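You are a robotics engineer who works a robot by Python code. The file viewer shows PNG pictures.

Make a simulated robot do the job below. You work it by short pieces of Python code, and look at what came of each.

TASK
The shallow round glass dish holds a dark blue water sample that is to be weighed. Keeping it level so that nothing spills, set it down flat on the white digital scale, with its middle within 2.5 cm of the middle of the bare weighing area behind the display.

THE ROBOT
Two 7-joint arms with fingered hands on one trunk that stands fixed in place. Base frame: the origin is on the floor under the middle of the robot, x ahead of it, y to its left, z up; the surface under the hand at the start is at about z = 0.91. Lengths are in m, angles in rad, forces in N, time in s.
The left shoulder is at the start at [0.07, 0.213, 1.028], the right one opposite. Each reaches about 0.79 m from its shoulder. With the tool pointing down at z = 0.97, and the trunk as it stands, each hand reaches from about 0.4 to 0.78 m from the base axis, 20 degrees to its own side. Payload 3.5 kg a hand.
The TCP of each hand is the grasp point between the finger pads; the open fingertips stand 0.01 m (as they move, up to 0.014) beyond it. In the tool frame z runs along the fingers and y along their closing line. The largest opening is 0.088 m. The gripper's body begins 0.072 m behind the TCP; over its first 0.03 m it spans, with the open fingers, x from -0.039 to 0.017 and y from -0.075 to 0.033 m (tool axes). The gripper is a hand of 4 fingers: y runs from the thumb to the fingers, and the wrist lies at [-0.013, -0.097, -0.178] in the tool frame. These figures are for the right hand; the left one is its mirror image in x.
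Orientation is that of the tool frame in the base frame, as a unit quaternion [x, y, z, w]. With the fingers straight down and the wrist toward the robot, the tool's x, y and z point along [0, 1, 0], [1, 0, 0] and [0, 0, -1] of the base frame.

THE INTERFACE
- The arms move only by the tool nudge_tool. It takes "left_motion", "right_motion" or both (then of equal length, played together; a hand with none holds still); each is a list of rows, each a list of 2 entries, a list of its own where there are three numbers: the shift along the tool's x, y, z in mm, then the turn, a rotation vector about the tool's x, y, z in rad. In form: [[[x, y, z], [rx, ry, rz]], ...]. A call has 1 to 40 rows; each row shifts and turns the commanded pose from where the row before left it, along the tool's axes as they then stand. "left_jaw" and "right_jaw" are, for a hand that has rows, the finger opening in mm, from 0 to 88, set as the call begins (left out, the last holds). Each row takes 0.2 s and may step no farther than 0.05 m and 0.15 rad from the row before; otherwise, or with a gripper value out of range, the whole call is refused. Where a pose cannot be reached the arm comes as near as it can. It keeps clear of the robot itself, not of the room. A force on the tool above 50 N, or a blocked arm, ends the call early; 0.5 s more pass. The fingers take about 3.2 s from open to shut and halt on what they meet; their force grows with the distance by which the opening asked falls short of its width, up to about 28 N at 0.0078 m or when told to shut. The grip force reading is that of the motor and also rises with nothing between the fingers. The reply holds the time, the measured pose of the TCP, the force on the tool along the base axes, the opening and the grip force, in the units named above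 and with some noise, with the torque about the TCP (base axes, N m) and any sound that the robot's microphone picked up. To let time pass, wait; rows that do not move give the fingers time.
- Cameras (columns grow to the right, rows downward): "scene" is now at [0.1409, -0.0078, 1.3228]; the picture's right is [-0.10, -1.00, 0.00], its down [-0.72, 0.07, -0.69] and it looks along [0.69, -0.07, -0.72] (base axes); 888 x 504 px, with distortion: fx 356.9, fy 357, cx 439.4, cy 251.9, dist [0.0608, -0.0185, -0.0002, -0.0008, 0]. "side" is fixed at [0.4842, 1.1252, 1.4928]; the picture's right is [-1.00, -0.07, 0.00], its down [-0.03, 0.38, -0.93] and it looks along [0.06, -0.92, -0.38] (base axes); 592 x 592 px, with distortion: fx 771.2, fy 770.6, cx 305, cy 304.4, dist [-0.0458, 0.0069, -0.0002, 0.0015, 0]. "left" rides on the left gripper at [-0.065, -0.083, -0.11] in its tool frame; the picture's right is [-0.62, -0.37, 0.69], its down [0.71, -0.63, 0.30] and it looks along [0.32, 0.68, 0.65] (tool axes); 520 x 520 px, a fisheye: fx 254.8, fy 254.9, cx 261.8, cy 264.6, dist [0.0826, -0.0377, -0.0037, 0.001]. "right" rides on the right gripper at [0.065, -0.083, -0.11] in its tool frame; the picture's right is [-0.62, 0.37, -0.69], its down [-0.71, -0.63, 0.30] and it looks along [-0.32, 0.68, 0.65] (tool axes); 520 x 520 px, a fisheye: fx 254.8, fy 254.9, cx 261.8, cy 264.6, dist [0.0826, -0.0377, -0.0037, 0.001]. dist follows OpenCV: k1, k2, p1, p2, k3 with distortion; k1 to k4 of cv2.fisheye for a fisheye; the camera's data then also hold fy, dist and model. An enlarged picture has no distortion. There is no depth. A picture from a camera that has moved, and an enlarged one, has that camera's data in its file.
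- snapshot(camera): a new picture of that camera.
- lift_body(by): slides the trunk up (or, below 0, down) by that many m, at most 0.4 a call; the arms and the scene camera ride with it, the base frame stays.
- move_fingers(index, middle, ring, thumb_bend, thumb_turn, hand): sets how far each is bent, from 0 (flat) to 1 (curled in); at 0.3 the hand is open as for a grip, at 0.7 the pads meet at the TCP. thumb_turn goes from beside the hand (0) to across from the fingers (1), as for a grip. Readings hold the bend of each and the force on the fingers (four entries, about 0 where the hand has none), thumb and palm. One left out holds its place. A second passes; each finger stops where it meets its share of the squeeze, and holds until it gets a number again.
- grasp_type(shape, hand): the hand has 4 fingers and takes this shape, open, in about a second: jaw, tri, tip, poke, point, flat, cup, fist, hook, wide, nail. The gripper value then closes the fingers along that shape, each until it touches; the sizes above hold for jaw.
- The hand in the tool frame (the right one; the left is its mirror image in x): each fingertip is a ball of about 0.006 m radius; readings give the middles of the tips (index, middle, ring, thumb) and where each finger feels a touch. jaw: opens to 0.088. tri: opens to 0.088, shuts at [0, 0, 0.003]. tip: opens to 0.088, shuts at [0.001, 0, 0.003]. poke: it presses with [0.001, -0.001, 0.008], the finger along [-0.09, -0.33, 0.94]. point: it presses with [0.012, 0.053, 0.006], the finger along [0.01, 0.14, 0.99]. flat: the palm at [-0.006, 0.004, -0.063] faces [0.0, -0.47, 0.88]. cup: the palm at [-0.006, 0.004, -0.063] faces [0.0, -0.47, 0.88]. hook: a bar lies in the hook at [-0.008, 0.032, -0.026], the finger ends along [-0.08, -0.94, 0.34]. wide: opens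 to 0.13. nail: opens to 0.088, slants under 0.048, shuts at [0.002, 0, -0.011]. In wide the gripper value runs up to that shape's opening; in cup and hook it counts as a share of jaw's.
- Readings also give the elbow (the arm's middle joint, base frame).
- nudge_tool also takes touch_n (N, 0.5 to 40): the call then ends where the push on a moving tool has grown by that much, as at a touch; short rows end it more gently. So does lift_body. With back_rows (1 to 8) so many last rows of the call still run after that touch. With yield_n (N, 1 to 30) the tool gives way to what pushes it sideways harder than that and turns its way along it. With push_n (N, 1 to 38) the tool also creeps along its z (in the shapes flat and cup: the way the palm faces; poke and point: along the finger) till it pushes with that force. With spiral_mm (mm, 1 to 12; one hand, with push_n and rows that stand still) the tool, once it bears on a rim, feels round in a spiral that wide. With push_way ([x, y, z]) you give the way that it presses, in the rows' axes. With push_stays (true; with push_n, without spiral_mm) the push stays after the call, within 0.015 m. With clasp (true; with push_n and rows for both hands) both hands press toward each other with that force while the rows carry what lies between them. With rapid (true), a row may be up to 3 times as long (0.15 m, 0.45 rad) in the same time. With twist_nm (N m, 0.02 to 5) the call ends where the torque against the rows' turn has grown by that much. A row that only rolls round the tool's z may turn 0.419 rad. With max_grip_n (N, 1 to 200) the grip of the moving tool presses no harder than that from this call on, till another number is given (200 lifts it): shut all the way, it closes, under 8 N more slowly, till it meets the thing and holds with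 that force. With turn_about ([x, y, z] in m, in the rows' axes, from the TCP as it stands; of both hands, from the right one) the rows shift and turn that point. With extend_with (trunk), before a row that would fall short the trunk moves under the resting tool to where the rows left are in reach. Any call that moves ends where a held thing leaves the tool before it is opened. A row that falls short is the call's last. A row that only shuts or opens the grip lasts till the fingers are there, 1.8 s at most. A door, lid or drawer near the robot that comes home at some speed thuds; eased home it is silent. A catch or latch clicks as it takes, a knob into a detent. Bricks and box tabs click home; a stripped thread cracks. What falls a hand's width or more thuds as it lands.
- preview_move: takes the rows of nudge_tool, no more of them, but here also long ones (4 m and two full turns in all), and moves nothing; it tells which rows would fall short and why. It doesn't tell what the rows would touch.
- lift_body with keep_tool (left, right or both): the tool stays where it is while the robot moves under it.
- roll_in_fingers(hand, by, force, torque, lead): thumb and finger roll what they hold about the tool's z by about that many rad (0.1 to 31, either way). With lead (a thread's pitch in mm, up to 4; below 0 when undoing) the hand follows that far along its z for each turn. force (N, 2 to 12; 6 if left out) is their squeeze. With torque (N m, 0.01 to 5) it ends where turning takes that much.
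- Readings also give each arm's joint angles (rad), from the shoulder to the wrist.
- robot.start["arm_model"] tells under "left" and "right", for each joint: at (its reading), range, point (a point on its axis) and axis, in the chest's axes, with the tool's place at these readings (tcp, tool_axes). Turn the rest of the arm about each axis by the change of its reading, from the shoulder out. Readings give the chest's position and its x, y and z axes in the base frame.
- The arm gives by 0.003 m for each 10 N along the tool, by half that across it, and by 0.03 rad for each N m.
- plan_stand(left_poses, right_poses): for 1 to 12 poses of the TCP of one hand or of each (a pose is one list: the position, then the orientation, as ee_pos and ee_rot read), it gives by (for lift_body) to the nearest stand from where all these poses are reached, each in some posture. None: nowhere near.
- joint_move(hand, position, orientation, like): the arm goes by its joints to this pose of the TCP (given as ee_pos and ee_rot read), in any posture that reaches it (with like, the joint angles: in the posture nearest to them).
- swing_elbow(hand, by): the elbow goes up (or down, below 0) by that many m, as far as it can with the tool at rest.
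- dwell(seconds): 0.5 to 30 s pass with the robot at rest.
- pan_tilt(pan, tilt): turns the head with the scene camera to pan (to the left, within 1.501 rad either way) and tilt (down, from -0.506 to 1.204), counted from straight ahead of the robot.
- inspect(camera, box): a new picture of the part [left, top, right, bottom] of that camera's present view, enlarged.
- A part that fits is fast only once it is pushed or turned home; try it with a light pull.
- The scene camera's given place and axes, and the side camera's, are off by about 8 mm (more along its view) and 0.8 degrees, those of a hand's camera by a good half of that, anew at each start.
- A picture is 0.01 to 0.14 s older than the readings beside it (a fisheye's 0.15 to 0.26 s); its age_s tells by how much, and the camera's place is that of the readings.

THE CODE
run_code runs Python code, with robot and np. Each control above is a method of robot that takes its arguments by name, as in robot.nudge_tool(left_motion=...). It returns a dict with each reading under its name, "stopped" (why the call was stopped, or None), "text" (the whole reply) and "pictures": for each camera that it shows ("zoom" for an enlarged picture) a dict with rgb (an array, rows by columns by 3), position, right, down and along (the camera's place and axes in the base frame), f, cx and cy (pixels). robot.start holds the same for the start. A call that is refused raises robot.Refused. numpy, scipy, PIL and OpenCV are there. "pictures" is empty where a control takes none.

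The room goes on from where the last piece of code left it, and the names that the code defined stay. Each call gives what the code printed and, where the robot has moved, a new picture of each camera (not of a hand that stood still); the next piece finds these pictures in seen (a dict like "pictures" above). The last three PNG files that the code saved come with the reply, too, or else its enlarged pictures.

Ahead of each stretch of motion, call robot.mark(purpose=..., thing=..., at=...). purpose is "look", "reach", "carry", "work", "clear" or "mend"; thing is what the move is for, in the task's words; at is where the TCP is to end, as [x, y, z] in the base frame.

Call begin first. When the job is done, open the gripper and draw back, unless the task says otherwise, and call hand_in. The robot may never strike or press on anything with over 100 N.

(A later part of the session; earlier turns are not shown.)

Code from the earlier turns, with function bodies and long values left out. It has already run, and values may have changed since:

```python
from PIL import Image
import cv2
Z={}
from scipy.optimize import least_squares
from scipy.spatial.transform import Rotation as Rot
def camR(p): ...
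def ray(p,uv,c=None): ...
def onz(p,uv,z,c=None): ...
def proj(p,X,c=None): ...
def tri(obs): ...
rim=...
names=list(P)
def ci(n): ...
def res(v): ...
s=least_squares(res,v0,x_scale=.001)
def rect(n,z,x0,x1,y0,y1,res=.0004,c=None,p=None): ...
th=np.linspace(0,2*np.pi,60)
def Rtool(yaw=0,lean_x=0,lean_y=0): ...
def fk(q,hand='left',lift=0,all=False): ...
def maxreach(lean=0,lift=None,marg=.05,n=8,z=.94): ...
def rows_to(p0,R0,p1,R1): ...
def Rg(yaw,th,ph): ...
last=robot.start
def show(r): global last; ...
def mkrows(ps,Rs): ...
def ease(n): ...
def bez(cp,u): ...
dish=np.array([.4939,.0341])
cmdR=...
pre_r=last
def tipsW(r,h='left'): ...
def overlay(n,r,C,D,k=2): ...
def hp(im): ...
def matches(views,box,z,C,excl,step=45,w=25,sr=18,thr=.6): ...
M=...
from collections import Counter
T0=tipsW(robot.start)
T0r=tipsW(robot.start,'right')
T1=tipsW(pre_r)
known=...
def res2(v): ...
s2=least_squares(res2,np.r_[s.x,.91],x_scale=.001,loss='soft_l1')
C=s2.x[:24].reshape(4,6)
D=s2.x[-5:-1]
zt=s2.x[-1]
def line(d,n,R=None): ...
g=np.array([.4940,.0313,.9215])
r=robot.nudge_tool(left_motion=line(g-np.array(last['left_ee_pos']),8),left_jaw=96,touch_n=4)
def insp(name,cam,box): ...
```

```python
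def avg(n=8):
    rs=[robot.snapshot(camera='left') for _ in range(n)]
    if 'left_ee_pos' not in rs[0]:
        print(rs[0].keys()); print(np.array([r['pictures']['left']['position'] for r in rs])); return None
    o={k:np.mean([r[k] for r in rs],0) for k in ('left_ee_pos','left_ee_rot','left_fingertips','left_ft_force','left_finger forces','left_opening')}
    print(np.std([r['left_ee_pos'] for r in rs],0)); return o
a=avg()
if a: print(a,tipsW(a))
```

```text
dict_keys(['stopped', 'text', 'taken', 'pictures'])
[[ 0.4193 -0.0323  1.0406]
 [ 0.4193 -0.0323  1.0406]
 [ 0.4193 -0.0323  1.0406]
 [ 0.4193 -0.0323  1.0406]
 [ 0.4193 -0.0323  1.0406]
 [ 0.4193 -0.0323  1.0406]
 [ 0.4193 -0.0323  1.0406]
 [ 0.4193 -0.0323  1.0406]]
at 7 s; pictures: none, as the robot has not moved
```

```python
robot.mark(purpose='reach',thing='shallow round glass dish',at=[.494,.0314,.9215])
r=robot.nudge_tool(left_motion=line([.0008,0,-.0013],1)+[[[0,0,0],[0,0,0]]]*3,left_jaw=0,max_grip_n=6);show(r)
print(tipsW(r)); print(r['text'])
insp('si_g2','side',[296,320,396,420]);insp('l_g2','left',[170,215,390,435]);insp('r_g2','right',[0,213,80,293])
```

```text
stopped None
t 8.0
left_ee_pos [0.4927, 0.031, 0.9207]
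left_ee_rot [0.591, 0.797, -0.05, 0.111]
left_ft_force [0.1, -0.3, 1.2]
left_mean force [0.14, 0.02, 0.53]
left_ft_torque [0.03, 0.0, -0.01]
left_opening 0.0814
left_grip_force 6.4
left_shape wide
left_bend [0.32, 0.32, 0.36, 0.34, 0.97]
left_finger forces [4.3, 1.6, 0.4, 0.0, 5.8, 0.0]
left_fingertips [[-0.0052, 0.0474, 0.0028], [0.0088, 0.0479, 0.0037], [0.0232, 0.0426, 0.0001], [0.0003, -0.0492, 0.0021]]
left_touch [[-0.0055, 0.0421, 0.0012], [0.0101, 0.0431, 0.0028], [0.0212, 0.0389, 0.0007], [-0.0013, -0.0421, -0.0051]]
left_joint angles [2.471, 0.166, 0.995, 2.033, 1.016, 0.082, 0.597]
left_elbow [0.2683, 0.2373, 1.2487]
chest position [0.0029, 0.0006, 1.0271]
[[0.53967756 0.03959294 0.92165416]
 [0.53639242 0.05259331 0.91749987]
 [0.52693405 0.06519951 0.9173187 ]
 [0.44593722 0.0162754  0.91605579]]
t: 8.0
left_ee_pos: [0.4927, 0.031, 0.9207]
left_ee_rot: [0.591, 0.797, -0.05, 0.111]
left_ft_force: [0.1, -0.3, 1.2]
left_mean force: [0.14, 0.02, 0.53]
left_ft_torque: [0.03, 0.0, -0.01]
left_opening: 0.0814
left_grip_force: 6.4
left_shape: wide
left_bend: [0.32, 0.32, 0.36, 0.34, 0.97]
left_finger forces: [4.3, 1.6, 0.4, 0.0, 5.8, 0.0]
left_fingertips: [[-0.0052, 0.0474, 0.0028], [0.0088, 0.0479, 0.0037], [0.0232, 0.0426, 0.0001], [0.0003, -0.0492, 0.0021]]
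left_touch: [[-0.0055, 0.0421, 0.0012], [0.0101, 0.0431, 0.0028], [0.0212, 0.0389, 0.0007], [-0.0013, -0.0421, -0.0051]]
left_joint angles: [2.471, 0.166, 0.995, 2.033, 1.016, 0.082, 0.597]
left_elbow: [0.2683, 0.2373, 1.2487]
right_ee_pos: [0.5339, -0.1744, 1.174]
right_ee_rot: [0.707, 0.708, 0.0, 0.0]
right_ft_force: [-0.2, 0.2, 0.1]
right_mean force: [0.12, -0.21, 0.18]
right_ft_torque: [0.03, 0.01, 0.01]
right_opening: 0.0876
right_grip_force: 0.0
right_shape: jaw
right_bend: [0.3, 0.3, 0.3, 0.3, 0.97]
right_finger forces: [0.0, 0.1, 0.0, 0.1, 0.0, 0.1]
right_fingertips: [[0.0051, 0.0487, 0.0019], [-0.0092, 0.0496, 0.0032], [-0.0219, 0.0494, 0.0003], [0.0004, -0.0499, 0.001]]
right_joint angles: [2.822, 0.213, 0.677, 1.23, 1.051, -0.792, -0.613]
right_elbow: [0.182, -0.256, 1.3005]
left joints allow a turn about the tool's z of: [4.014, -1.222]
trunk travel left (down, up): [-0.591, 0.249]
chest position: [0.0029, 0.0006, 1.0271]
chest axes: [[1.0, 0.0, -0.0026], [0.0, 1.0, 0.0003], [0.0026, -0.0003, 1.0]]
head pan, tilt: [-0.096, 0.803]
at 8 s; pictures: scene, left, side, si_g2.png, l_g2.png, r_g2.png
```

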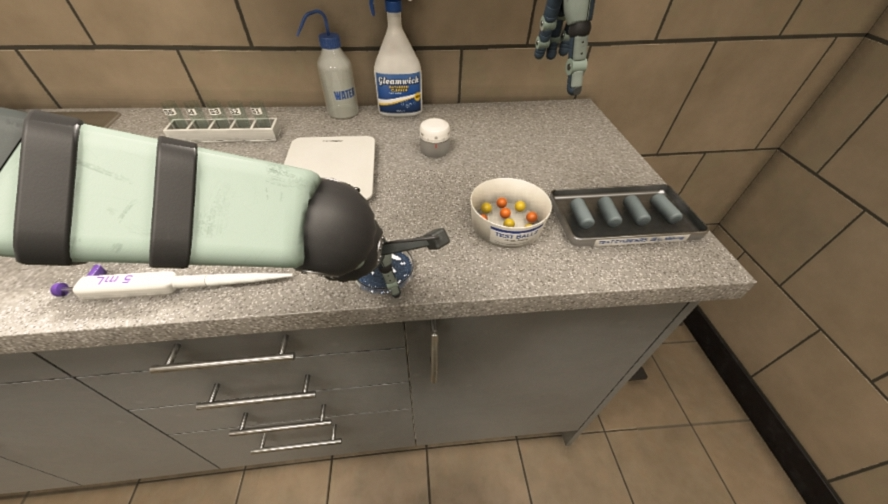

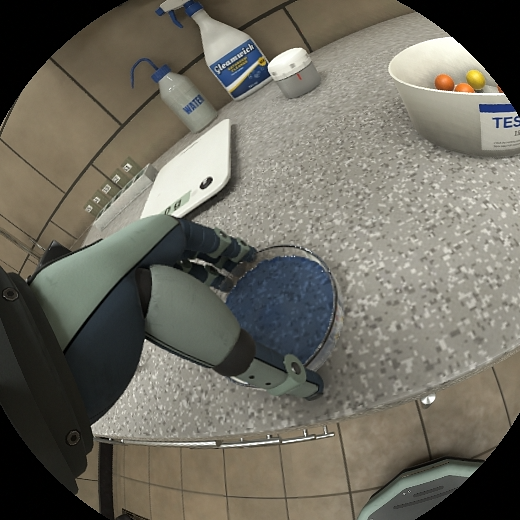

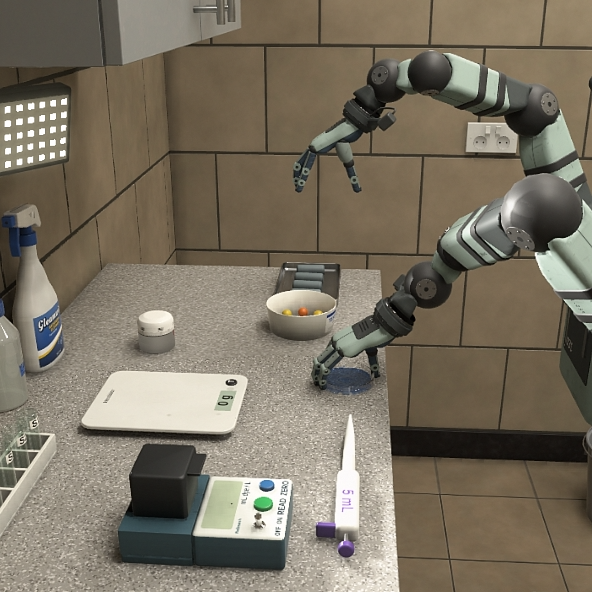

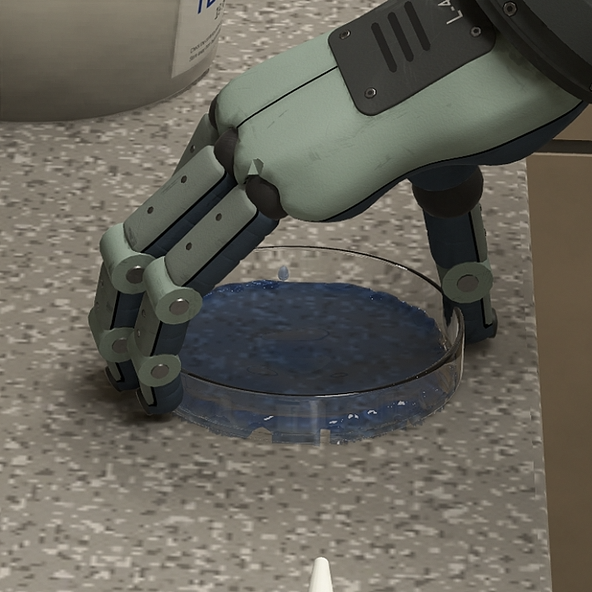

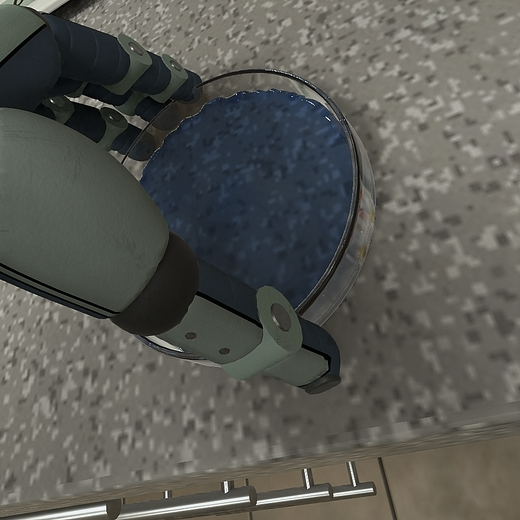

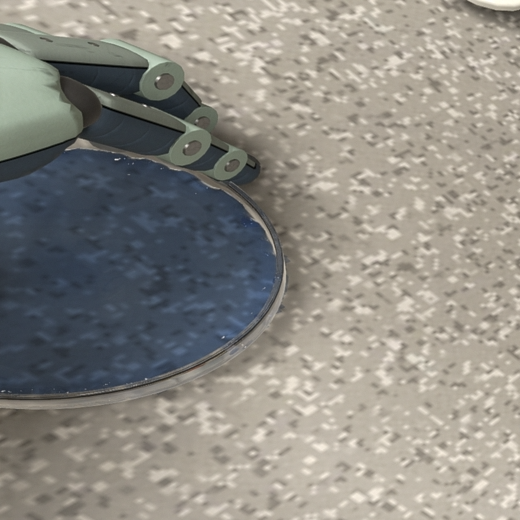

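```python
grip_r=last
robot.mark(purpose='carry',thing='shallow round glass dish',at=[.498,.033,.961])
r=robot.nudge_tool(left_motion=line([.005,.002,.04],10));show(r)
insp('si_up','side',[290,295,390,395]);insp('l_up','left',[170,215,390,435]);insp('r_up','right',[0,180,100,280])
```

```text
stopped None
t 10.5
left_ee_pos [0.498, 0.0334, 0.9626]
left_ee_rot [0.591, 0.797, -0.05, 0.111]
left_ft_force [0.4, 0.1, 0.1]
left_ft_torque [-0.03, 0.01, 0.0]
left_opening 0.0819
left_grip_force 6.1
left_shape wide
left_bend [0.34, 0.33, 0.38, 0.31, 0.98]
left_finger forces [4.2, 2.7, 0.9, 0.0, 7.5, 0.0]
left_fingertips [[-0.0048, 0.0459, 0.0028], [0.0094, 0.0469, 0.0033], [0.0228, 0.0413, 0.0003], [0.0002, -0.0505, 0.0005]]
left_touch [[-0.004, 0.043, -0.0001], [0.0107, 0.0435, 0.0026], [0.0213, 0.0386, 0.0004], [-0.0003, -0.0433, -0.0048]]
left_joint angles [2.546, 0.194, 1.018, 1.976, 1.026, -0.031, 0.524]
left_elbow [0.2486, 0.2462, 1.2626]
chest position [0.0032, 0.0007, 1.0271]
at 11 s; pictures: scene, left, side, si_up.png, l_up.png, r_up.png
```

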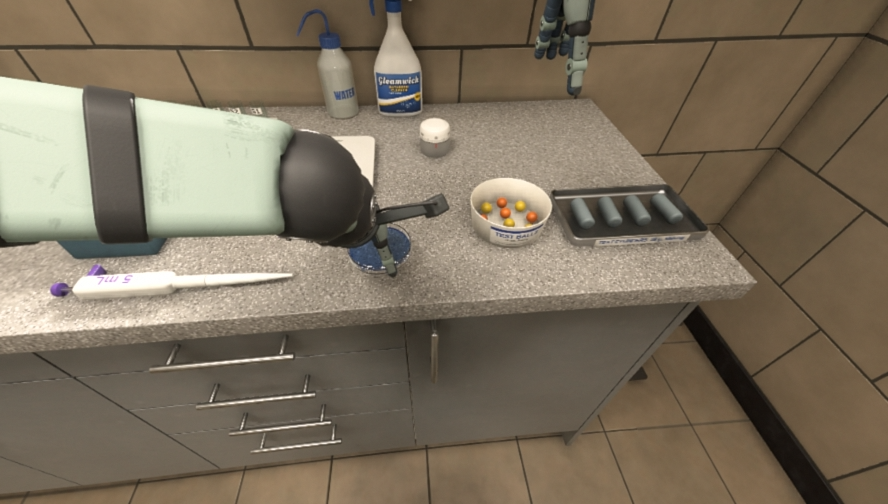

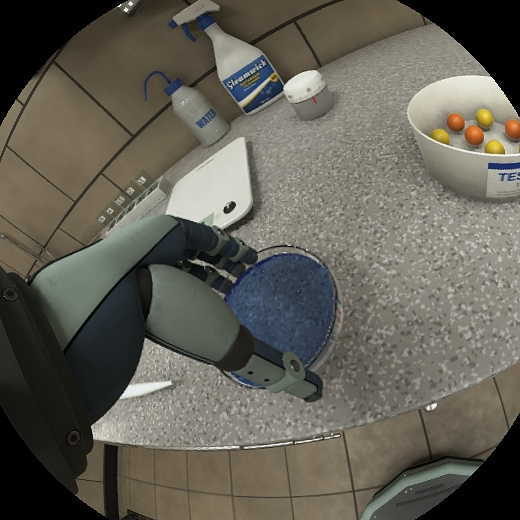

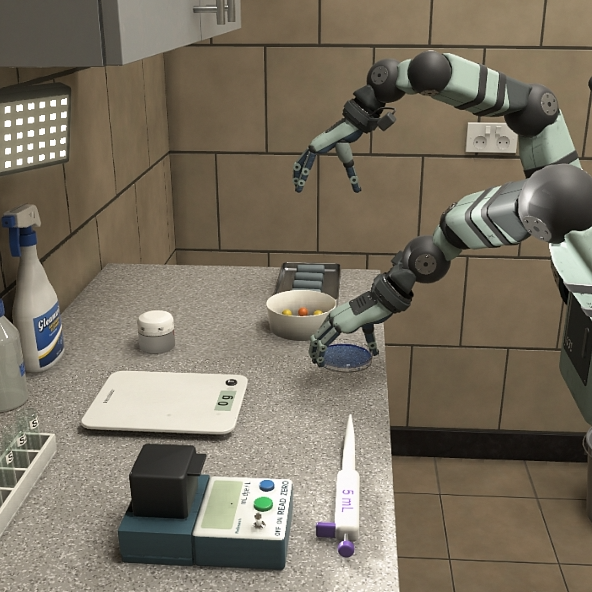

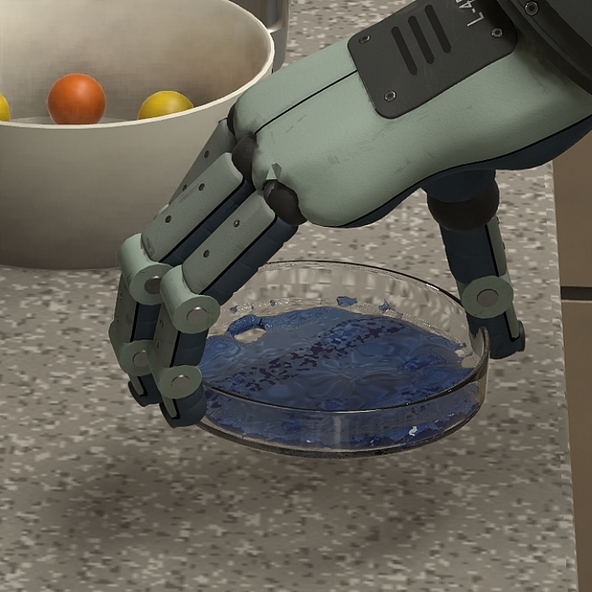

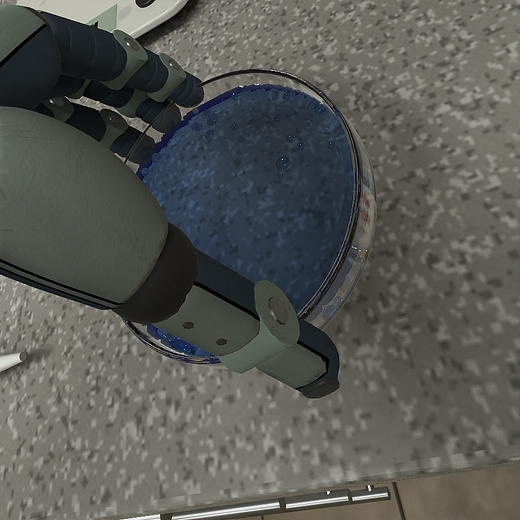

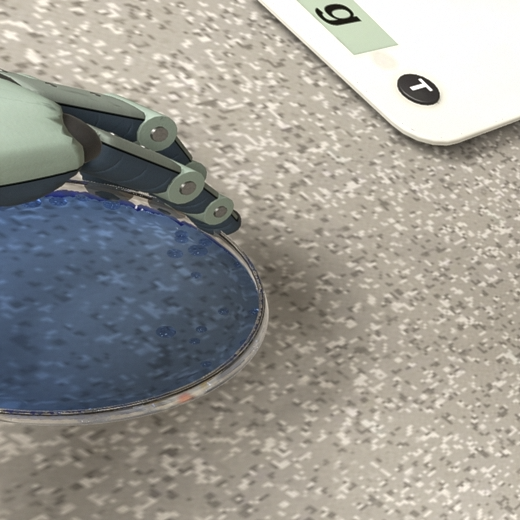

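```python
def fitrim(obs,c0,Rr=.0431):
    def f(v):
        n=np.array([v[3],v[4],1.]);n/=np.linalg.norm(n);out=[]
        for nm,pts in obs.items():
            for uv in pts:
                o,d=ray(Z[nm],uv,C[ci(nm)]);q=o+d*((v[:3]-o)@n)/(d@n);out.append(np.linalg.norm(q-v[:3])-Rr)
        return np.array(out)*1000
    s=least_squares(f,np.r_[c0,0,0]);return s.x.round(4),np.abs(s.fun).max().round(2)
o={'si_up':[(315,262),(400,275),(450,299),(488,352),(460,383),(400,403),(325,410),(250,402),(210,388),(265,266)],
'l_up':[(255,69),(210,79),(300,78),(340,113),(360,180),(347,250),(310,305),(200,361),(150,347),(130,155)],
'r_up':[(264,305),(245,258),(215,232),(240,357),(180,388),(100,407),(20,412),(80,183)]}
print(fitrim(o,[.497,.036,.964]))
for k in o: print(k,fitrim({k:o[k]},[.497,.036,.964]))
print('ref',fitrim({'si_dish':rim['si_dish']},D[:3]))
def minjerk(n):
    u=np.linspace(0,1,n+1); return u**3*(10-15*u+6*u*u)
pc=np.array([.498,.0333,.9618])
for X in (.764,.767,.77,.773):
    hov=np.array([X,.136,.950])
    ps=bez([pc,np.r_[pc[:2]+.8*(hov[:2]-pc[:2]),.966],hov],minjerk(30))
    rows=mkrows(ps,[cmdR]*len(ps))
    print(X,robot.preview_move(left_motion=rows+line([0,0,-.012],3))['text'])
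```

```text
(array([ 0.4972,  0.0356,  0.9636, -0.027 ,  0.0206]), np.float64(2.32))
si_up (array([ 4.974e-01,  6.830e-02,  9.793e-01, -2.050e-02, -1.000e-04]), np.float64(1.05))
l_up (array([ 0.4973,  0.0343,  0.9651, -0.0209,  0.0271]), np.float64(0.4))
r_up (array([0.4905, 0.0274, 0.9906, 0.1817, 0.0924]), np.float64(0.46))
ref (array([ 0.4939,  0.0471,  0.93  ,  0.0109, -0.0058]), np.float64(0.23))
0.764 every row is in reach
left fingertips at the last pose, as now bent (base frame): [[0.81, 0.144, 0.938], [0.807, 0.157, 0.935], [0.798, 0.169, 0.934], [0.716, 0.121, 0.934]]
0.767 every row is in reach
left fingertips at the last pose, as now bent (base frame): [[0.813, 0.144, 0.938], [0.81, 0.157, 0.934], [0.801, 0.17, 0.934], [0.719, 0.121, 0.934]]
0.77 every row is in reach
left fingertips at the last pose, as now bent (base frame): [[0.815, 0.144, 0.938], [0.813, 0.157, 0.934], [0.804, 0.169, 0.934], [0.722, 0.121, 0.934]]
0.773 every row is in reach
left fingertips at the last pose, as now bent (base frame): [[0.819, 0.144, 0.938], [0.816, 0.158, 0.935], [0.807, 0.17, 0.934], [0.725, 0.121, 0.934]]
at 12 s; pictures: scene, side
```

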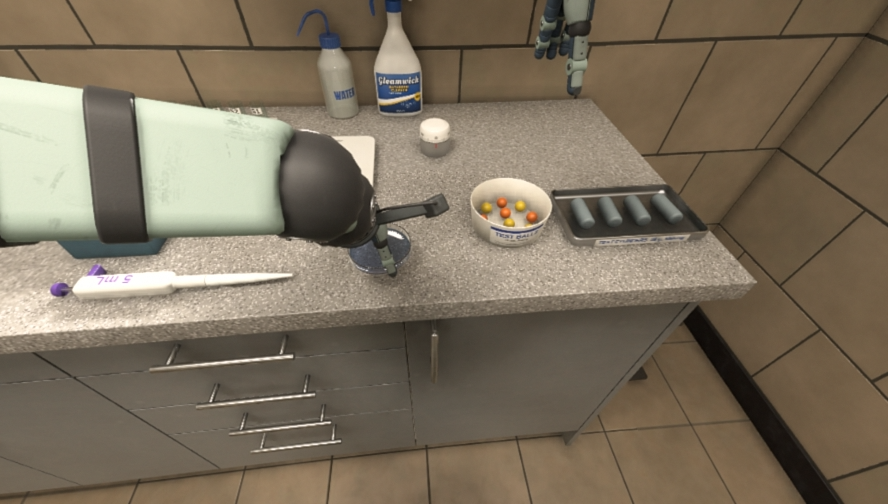

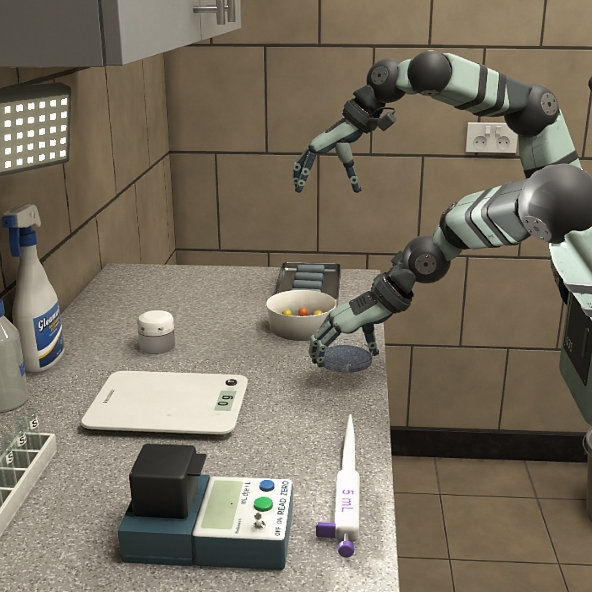

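```python
insp('si_up2','side',[290,295,390,395]);insp('l_up2','left',[170,215,390,435])
g_=lambda n:cv2.cvtColor(Z[n]['rgb'],cv2.COLOR_RGB2GRAY)
Image.fromarray(cv2.resize(np.dstack([g_('l_g2'),g_('l_up'),g_('l_up2')]),None,fx=2,fy=2)).save('cmp.png')
```

```text
at 12 s; pictures: si_up2.png, l_up2.png, cmp.png
```

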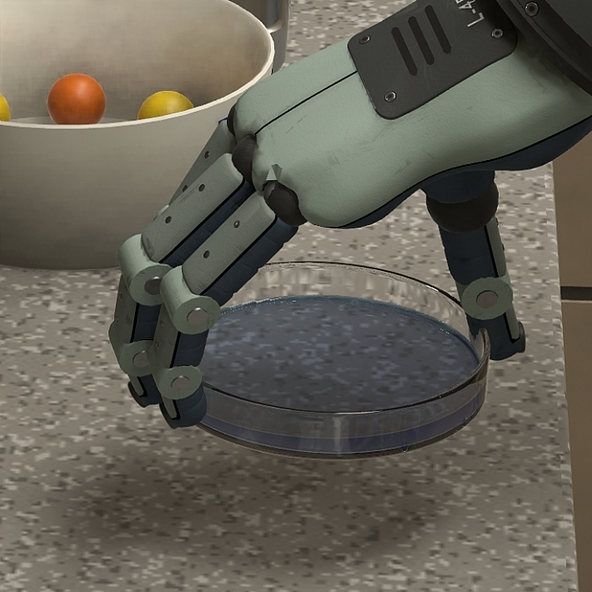

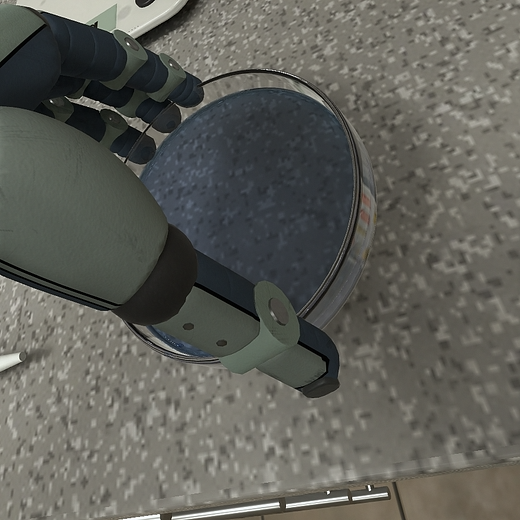

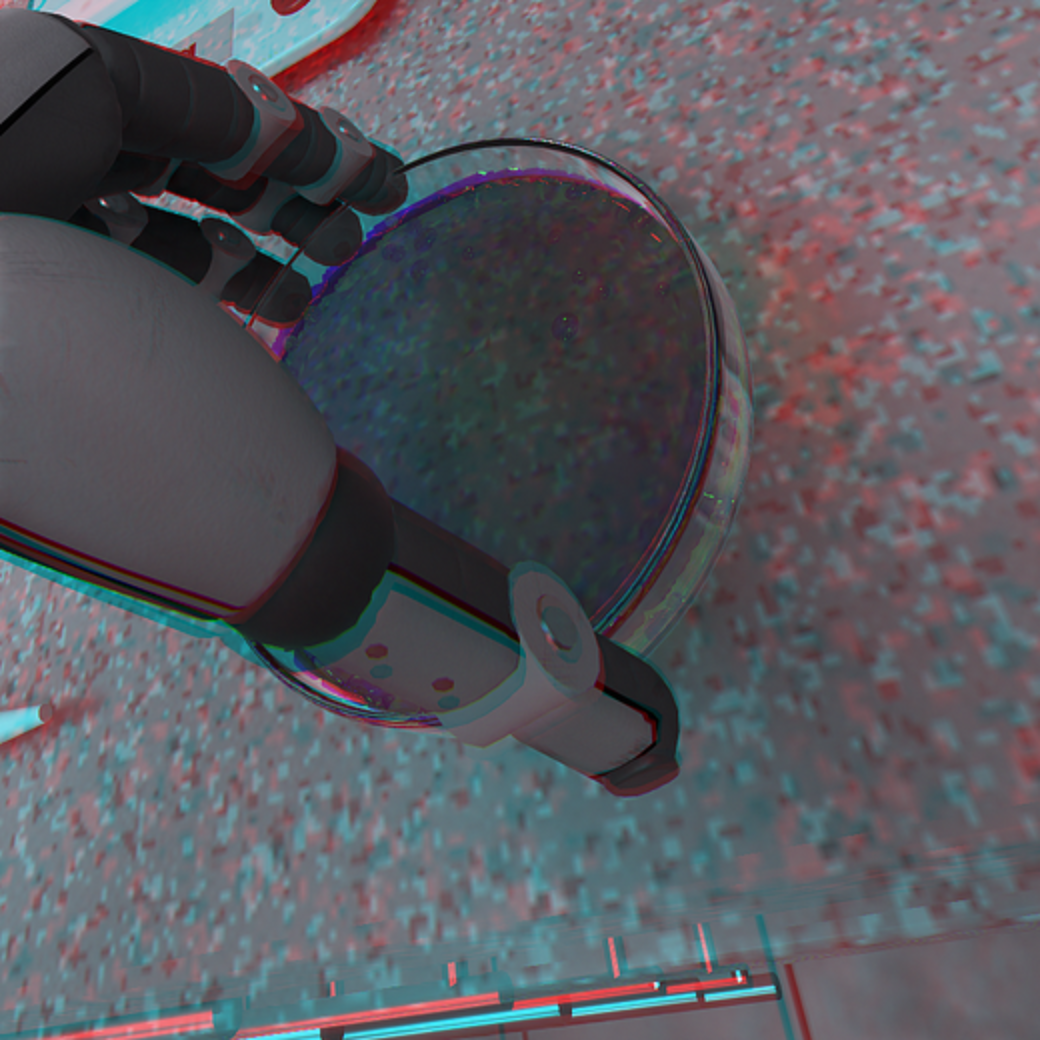

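```python
hov=np.array([.767,.137,.951])
ps=bez([pc,np.r_[pc[:2]+.8*(hov[:2]-pc[:2]),.968],hov],minjerk(32))
rows=mkrows(ps,[cmdR]*len(ps))
robot.mark(purpose='carry',thing='shallow round glass dish',at=hov.tolist())
r=robot.nudge_tool(left_motion=rows);show(r)
print((cmdR.inv()*Rot.from_quat(r['left_ee_rot'])).as_rotvec())
insp('si_h','side',[105,330,205,430]);insp('l_h','left',[170,215,390,435]);insp('r_h','right',[50,80,150,180])
```

```text
stopped None
t 19.0
left_ee_pos [0.7696, 0.137, 0.9507]
left_ee_rot [0.591, 0.797, -0.05, 0.11]
left_ft_force [0.2, 0.4, -0.6]
left_ft_torque [0.0, -0.02, 0.03]
left_opening 0.0777
left_grip_force 6.1
left_shape wide
left_bend [0.34, 0.33, 0.37, 0.35, 0.98]
left_finger forces [3.7, 2.4, 0.5, 0.0, 6.5, 0.0]
left_fingertips [[-0.0048, 0.0459, 0.0028], [0.0094, 0.0469, 0.0033], [0.0228, 0.0413, 0.0003], [0.0004, -0.0491, 0.0014]]
left_touch [[-0.0047, 0.0423, -0.0001], [0.0103, 0.0436, 0.0033], [0.021, 0.038, 0.001], [-0.0004, -0.0427, -0.0056]]
left_joint angles [1.866, -0.108, 0.185, 0.272, 0.33, -0.822, 0.143]
left_elbow [0.3562, 0.1752, 1.0854]
chest position [0.004, 0.0001, 1.0273]
[-0.0005375   0.00286539 -0.00057176]
at 20 s; pictures: scene, left, side, si_h.png, l_h.png, r_h.png
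```

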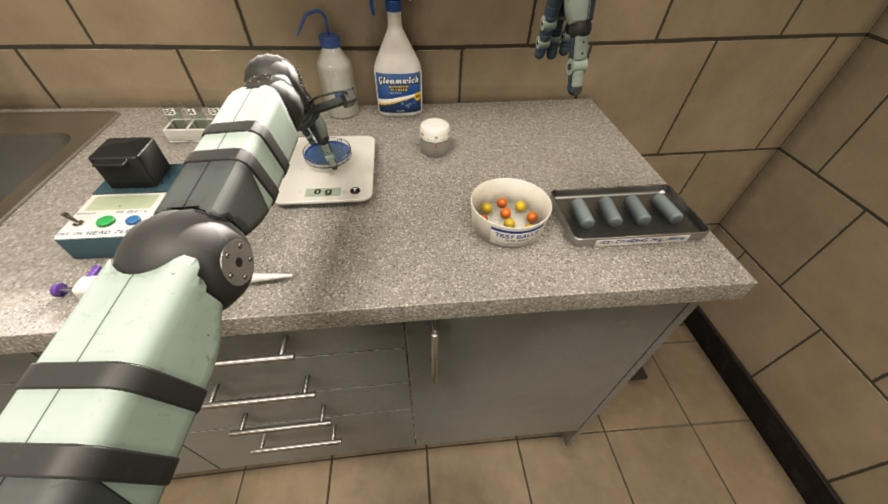

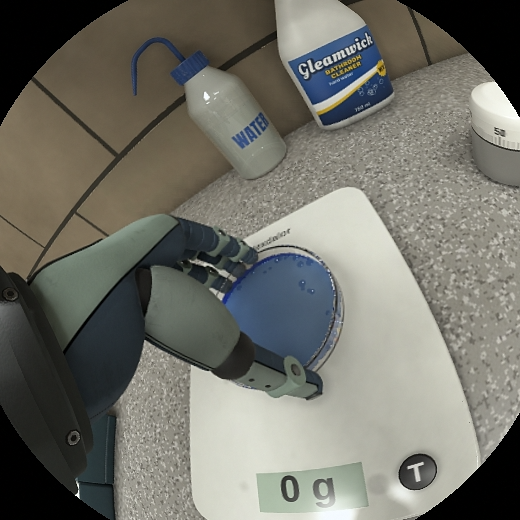

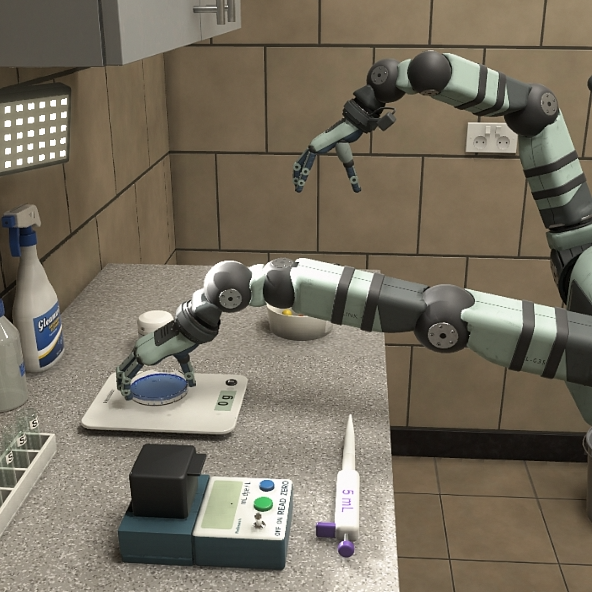

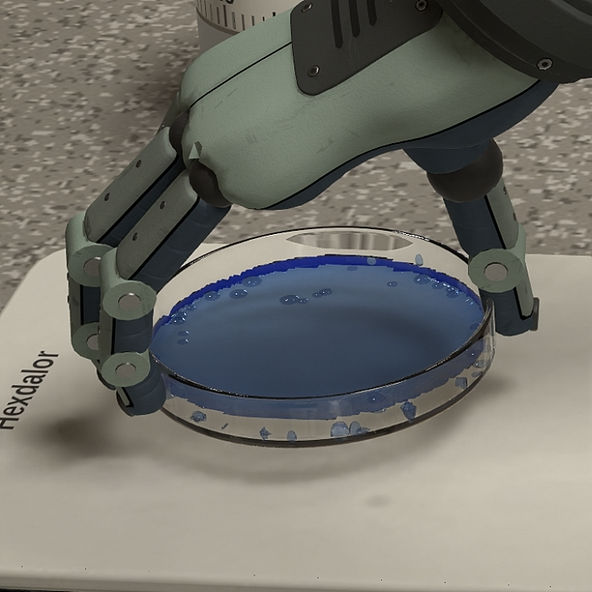

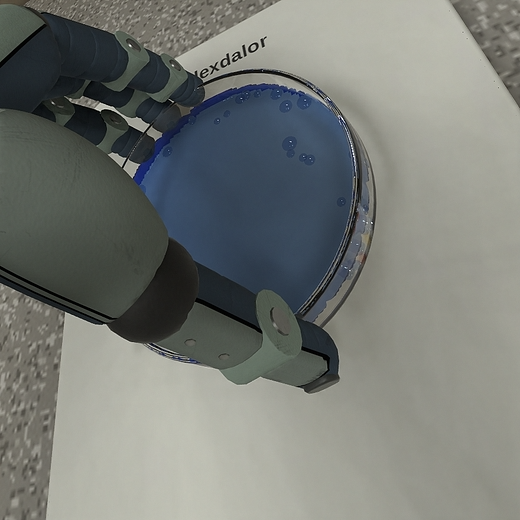

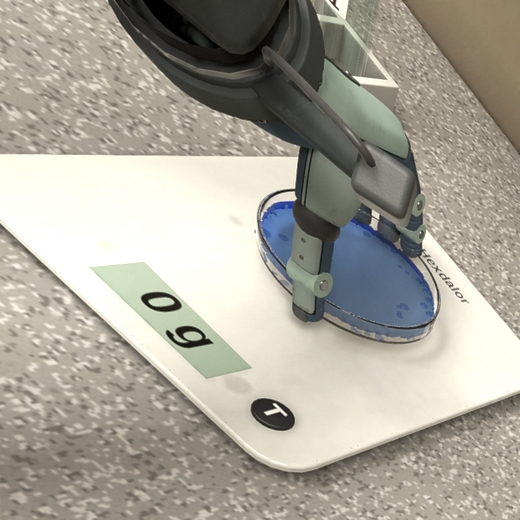

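```python
o={'si_h':[(330,227),(400,233),(460,255),(495,305),(470,348),(400,383),(300,398),(220,392),(170,371),(250,237),(185,265)],
'l_h':[(255,69),(210,78),(300,78),(340,113),(360,180),(347,250),(310,304),(195,362),(155,350),(130,154)],
'r_h':[(257,213),(285,189),(275,253),(340,307),(400,327),(440,298),(425,262)]}
print(fitrim(o,[.769,.14,.953]))
```

```text
(array([ 0.7684,  0.1387,  0.9533, -0.0362,  0.0261]), np.float64(2.39))
at 20 s; pictures: none, as the robot has not moved
```

```python
robot.mark(purpose='carry',thing='shallow round glass dish',at=[.769,.137,.9395])
r=robot.nudge_tool(left_motion=line([0,0,-.0115],9),touch_n=2.0);show(r)
insp('si_d','side',[105,330,205,430]);insp('l_d','left',[170,215,390,435]);insp('sc_d','scene',[280,125,380,215])
```

```text
stopped None
t 22.4
left_ee_pos [0.7692, 0.1379, 0.9387]
left_ee_rot [0.592, 0.797, -0.05, 0.111]
left_ft_force [-0.3, -0.3, -0.1]
left_ft_torque [0.0, 0.01, -0.01]
left_opening 0.0774
left_grip_force 6.0
left_shape wide
left_bend [0.34, 0.33, 0.37, 0.35, 0.98]
left_finger forces [3.3, 3.0, 0.8, 0.0, 6.8, 0.1]
left_fingertips [[-0.0048, 0.0459, 0.0028], [0.0095, 0.046, 0.003], [0.0228, 0.0413, 0.0003], [0.0004, -0.0491, 0.0014]]
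left_touch [[-0.0052, 0.0409, -0.0002], [0.0096, 0.0425, 0.0032], [0.0205, 0.038, 0.0004], [0.0006, -0.0427, -0.0046]]
left_joint angles [1.906, -0.094, 0.19, 0.394, 0.302, -0.745, 0.175]
left_elbow [0.3565, 0.1792, 1.0963]
chest position [0.0038, 0.0002, 1.027]
at 23 s; pictures: scene, left, side, si_d.png, l_d.png, sc_d.png
```

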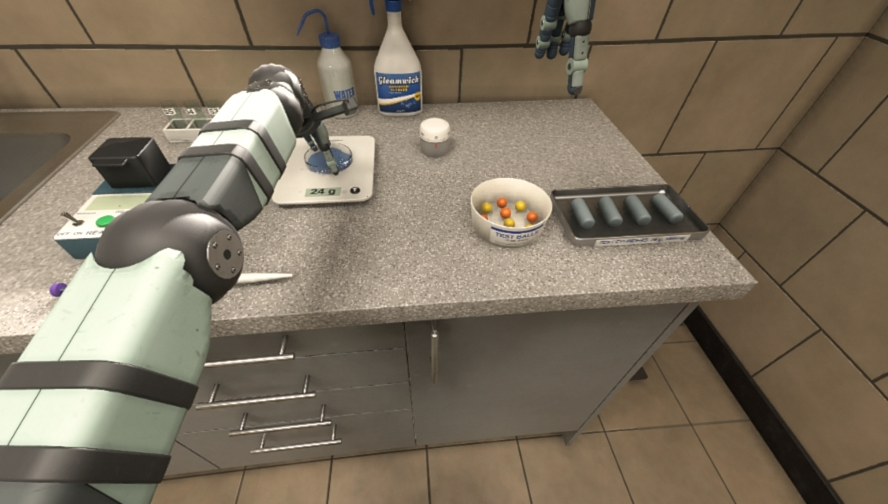

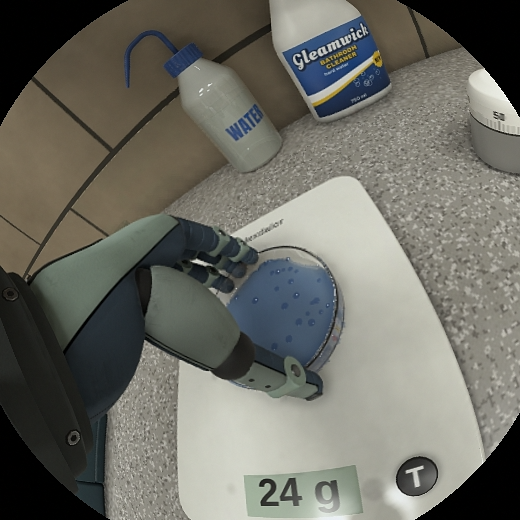

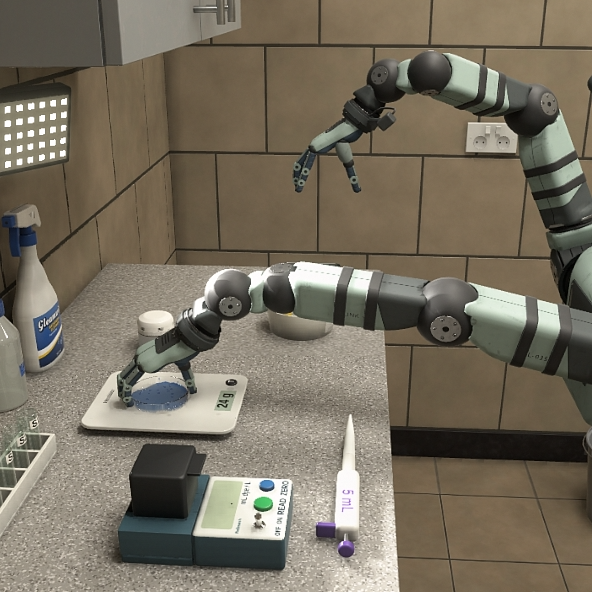

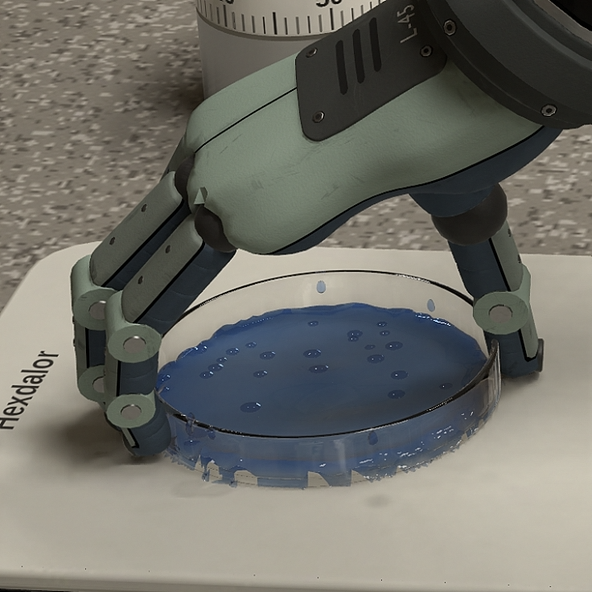

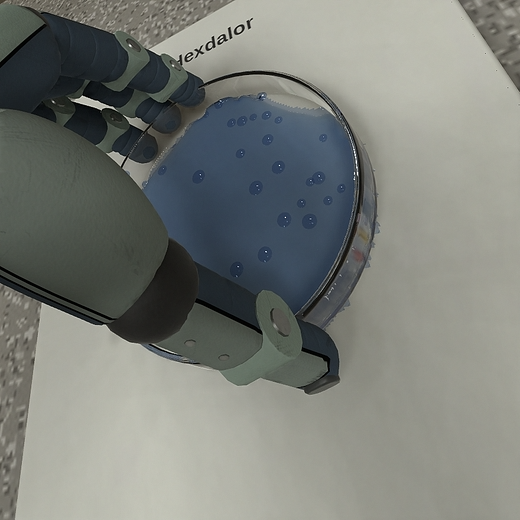

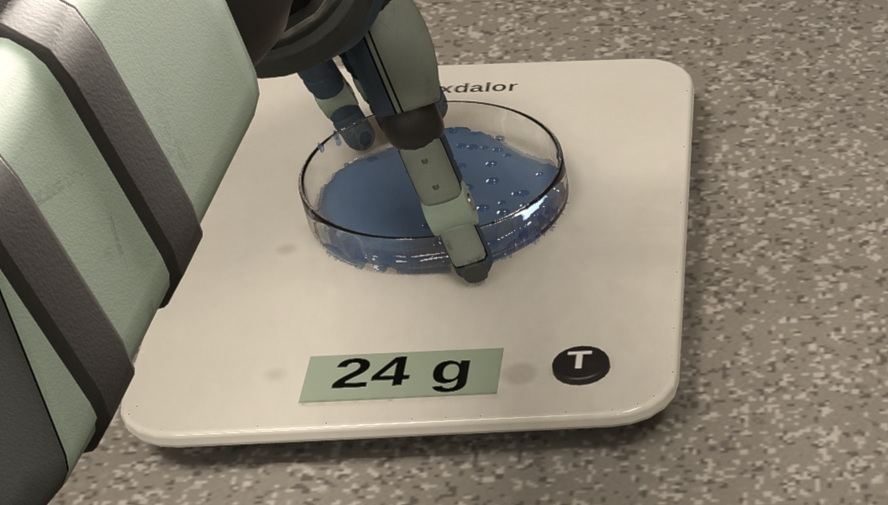

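```python
o={'si_d':[(330,271),(400,277),(460,297),(498,352),(470,396),(400,426),(310,437),(230,430),(175,409),(250,281),(190,307)],
'l_d':[(255,72),(210,81),(300,81),(340,115),(361,180),(347,253),(310,307),(195,364),(155,351),(130,156)],
'sc_d':[(300,185),(330,137),(460,101),(530,118),(564,163),(530,207),(490,224),(400,238),(330,222)]}
print(fitrim(o,[.769,.14,.943]))
insp('si_d2','side',[105,330,205,430]);insp('l_d2','left',[170,215,390,435]);insp('sc_d2','scene',[280,125,380,215])
```

```text
(array([ 0.7671,  0.1391,  0.9416, -0.0211,  0.0038]), np.float64(2.18))
at 23 s; pictures: si_d2.png, l_d2.png, sc_d2.png
```

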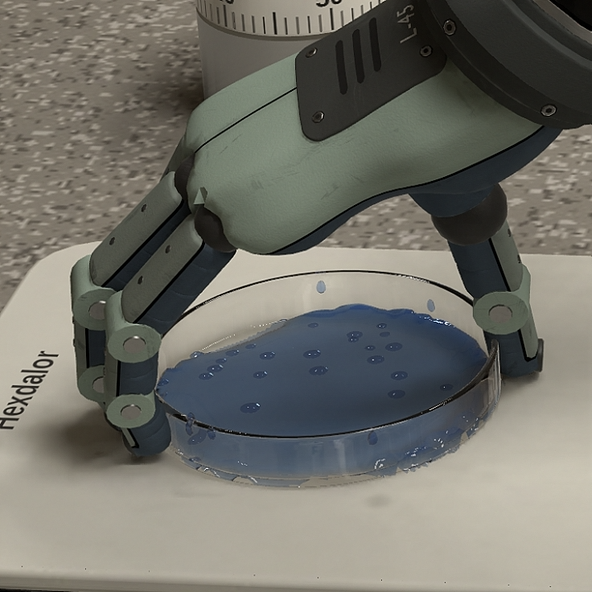

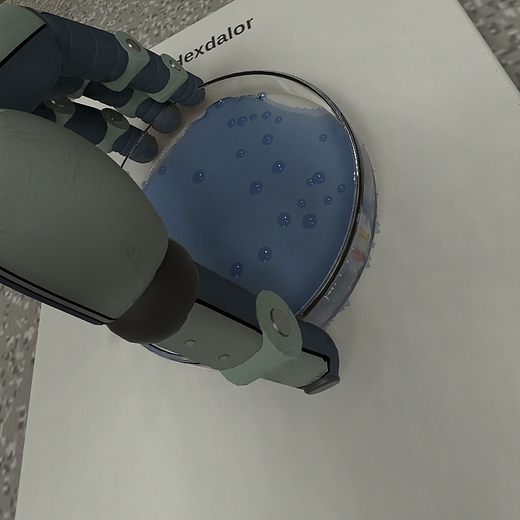

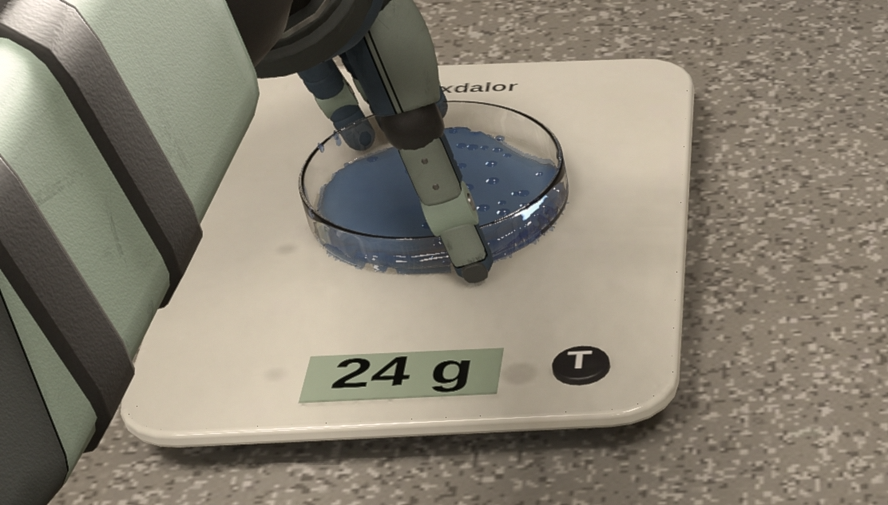

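```python
end=np.array([.60,.19,1.08])
robot.mark(purpose='clear',thing='shallow round glass dish',at=end.tolist())
r=robot.nudge_tool(left_motion=[[[0,0,0],[0,0,0]]],left_jaw=104);show(r)
if r['left_opening']>.099 and max(r['left_finger forces'])<.4:
    p=np.array(r['left_ee_pos'])
    ps=bez([p,p+[-.004,0,.07],end],ease(14))
    r=robot.nudge_tool(left_motion=mkrows(ps,[cmdR]*len(ps)));show(r)
insp('si_e','side',[70,310,260,500]);insp('sc_e','scene',[260,110,390,230]);insp('r_e','right',[40,75,165,190])
```

```text
stopped None
t 24.6
left_ee_pos [0.7692, 0.1379, 0.9388]
left_ee_rot [0.592, 0.797, -0.05, 0.111]
left_ft_force [-0.5, 0.7, -0.7]
left_mean force [0.07, -0.12, -0.27]
left_ft_torque [0.01, 0.01, 0.02]
left_opening 0.0993
left_grip_force 0.1
left_shape wide
left_bend [0.25, 0.25, 0.24, 0.01, 0.99]
left_finger forces [0.1, 0.0, 0.0, 0.0, 0.0, 0.2]
left_fingertips [[-0.0051, 0.0543, -0.0003], [0.0092, 0.0579, -0.0007], [0.0225, 0.0585, -0.0036], [0.0, -0.0579, -0.0029]]
left_joint angles [1.906, -0.094, 0.19, 0.394, 0.302, -0.745, 0.175]
left_elbow [0.3565, 0.1792, 1.0963]
chest position [0.0039, 0.0001, 1.027]
stopped None
t 27.9
left_ee_pos [0.5989, 0.1905, 1.0801]
left_ee_rot [0.592, 0.797, -0.05, 0.112]
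left_ft_force [0.5, -0.1, -0.1]
left_ft_torque [0.01, 0.01, 0.01]
left_opening 0.0993
left_grip_force 0.0
left_shape wide
left_bend [0.25, 0.25, 0.24, 0.01, 0.99]
left_finger forces [0.1, 0.0, 0.1, 0.1, 0.0, 0.0]
left_fingertips [[-0.0051, 0.0543, -0.0003], [0.0092, 0.0579, -0.0007], [0.0225, 0.0585, -0.0036], [0.0, -0.0579, -0.0029]]
left_joint angles [2.8, 0.171, 0.278, 1.522, 0.389, -0.531, 0.152]
left_elbow [0.1957, 0.2521, 1.2919]
chest position [0.0027, -0.0006, 1.0271]
at 28 s; pictures: scene, left, side, si_e.png, sc_e.png, r_e.png
```

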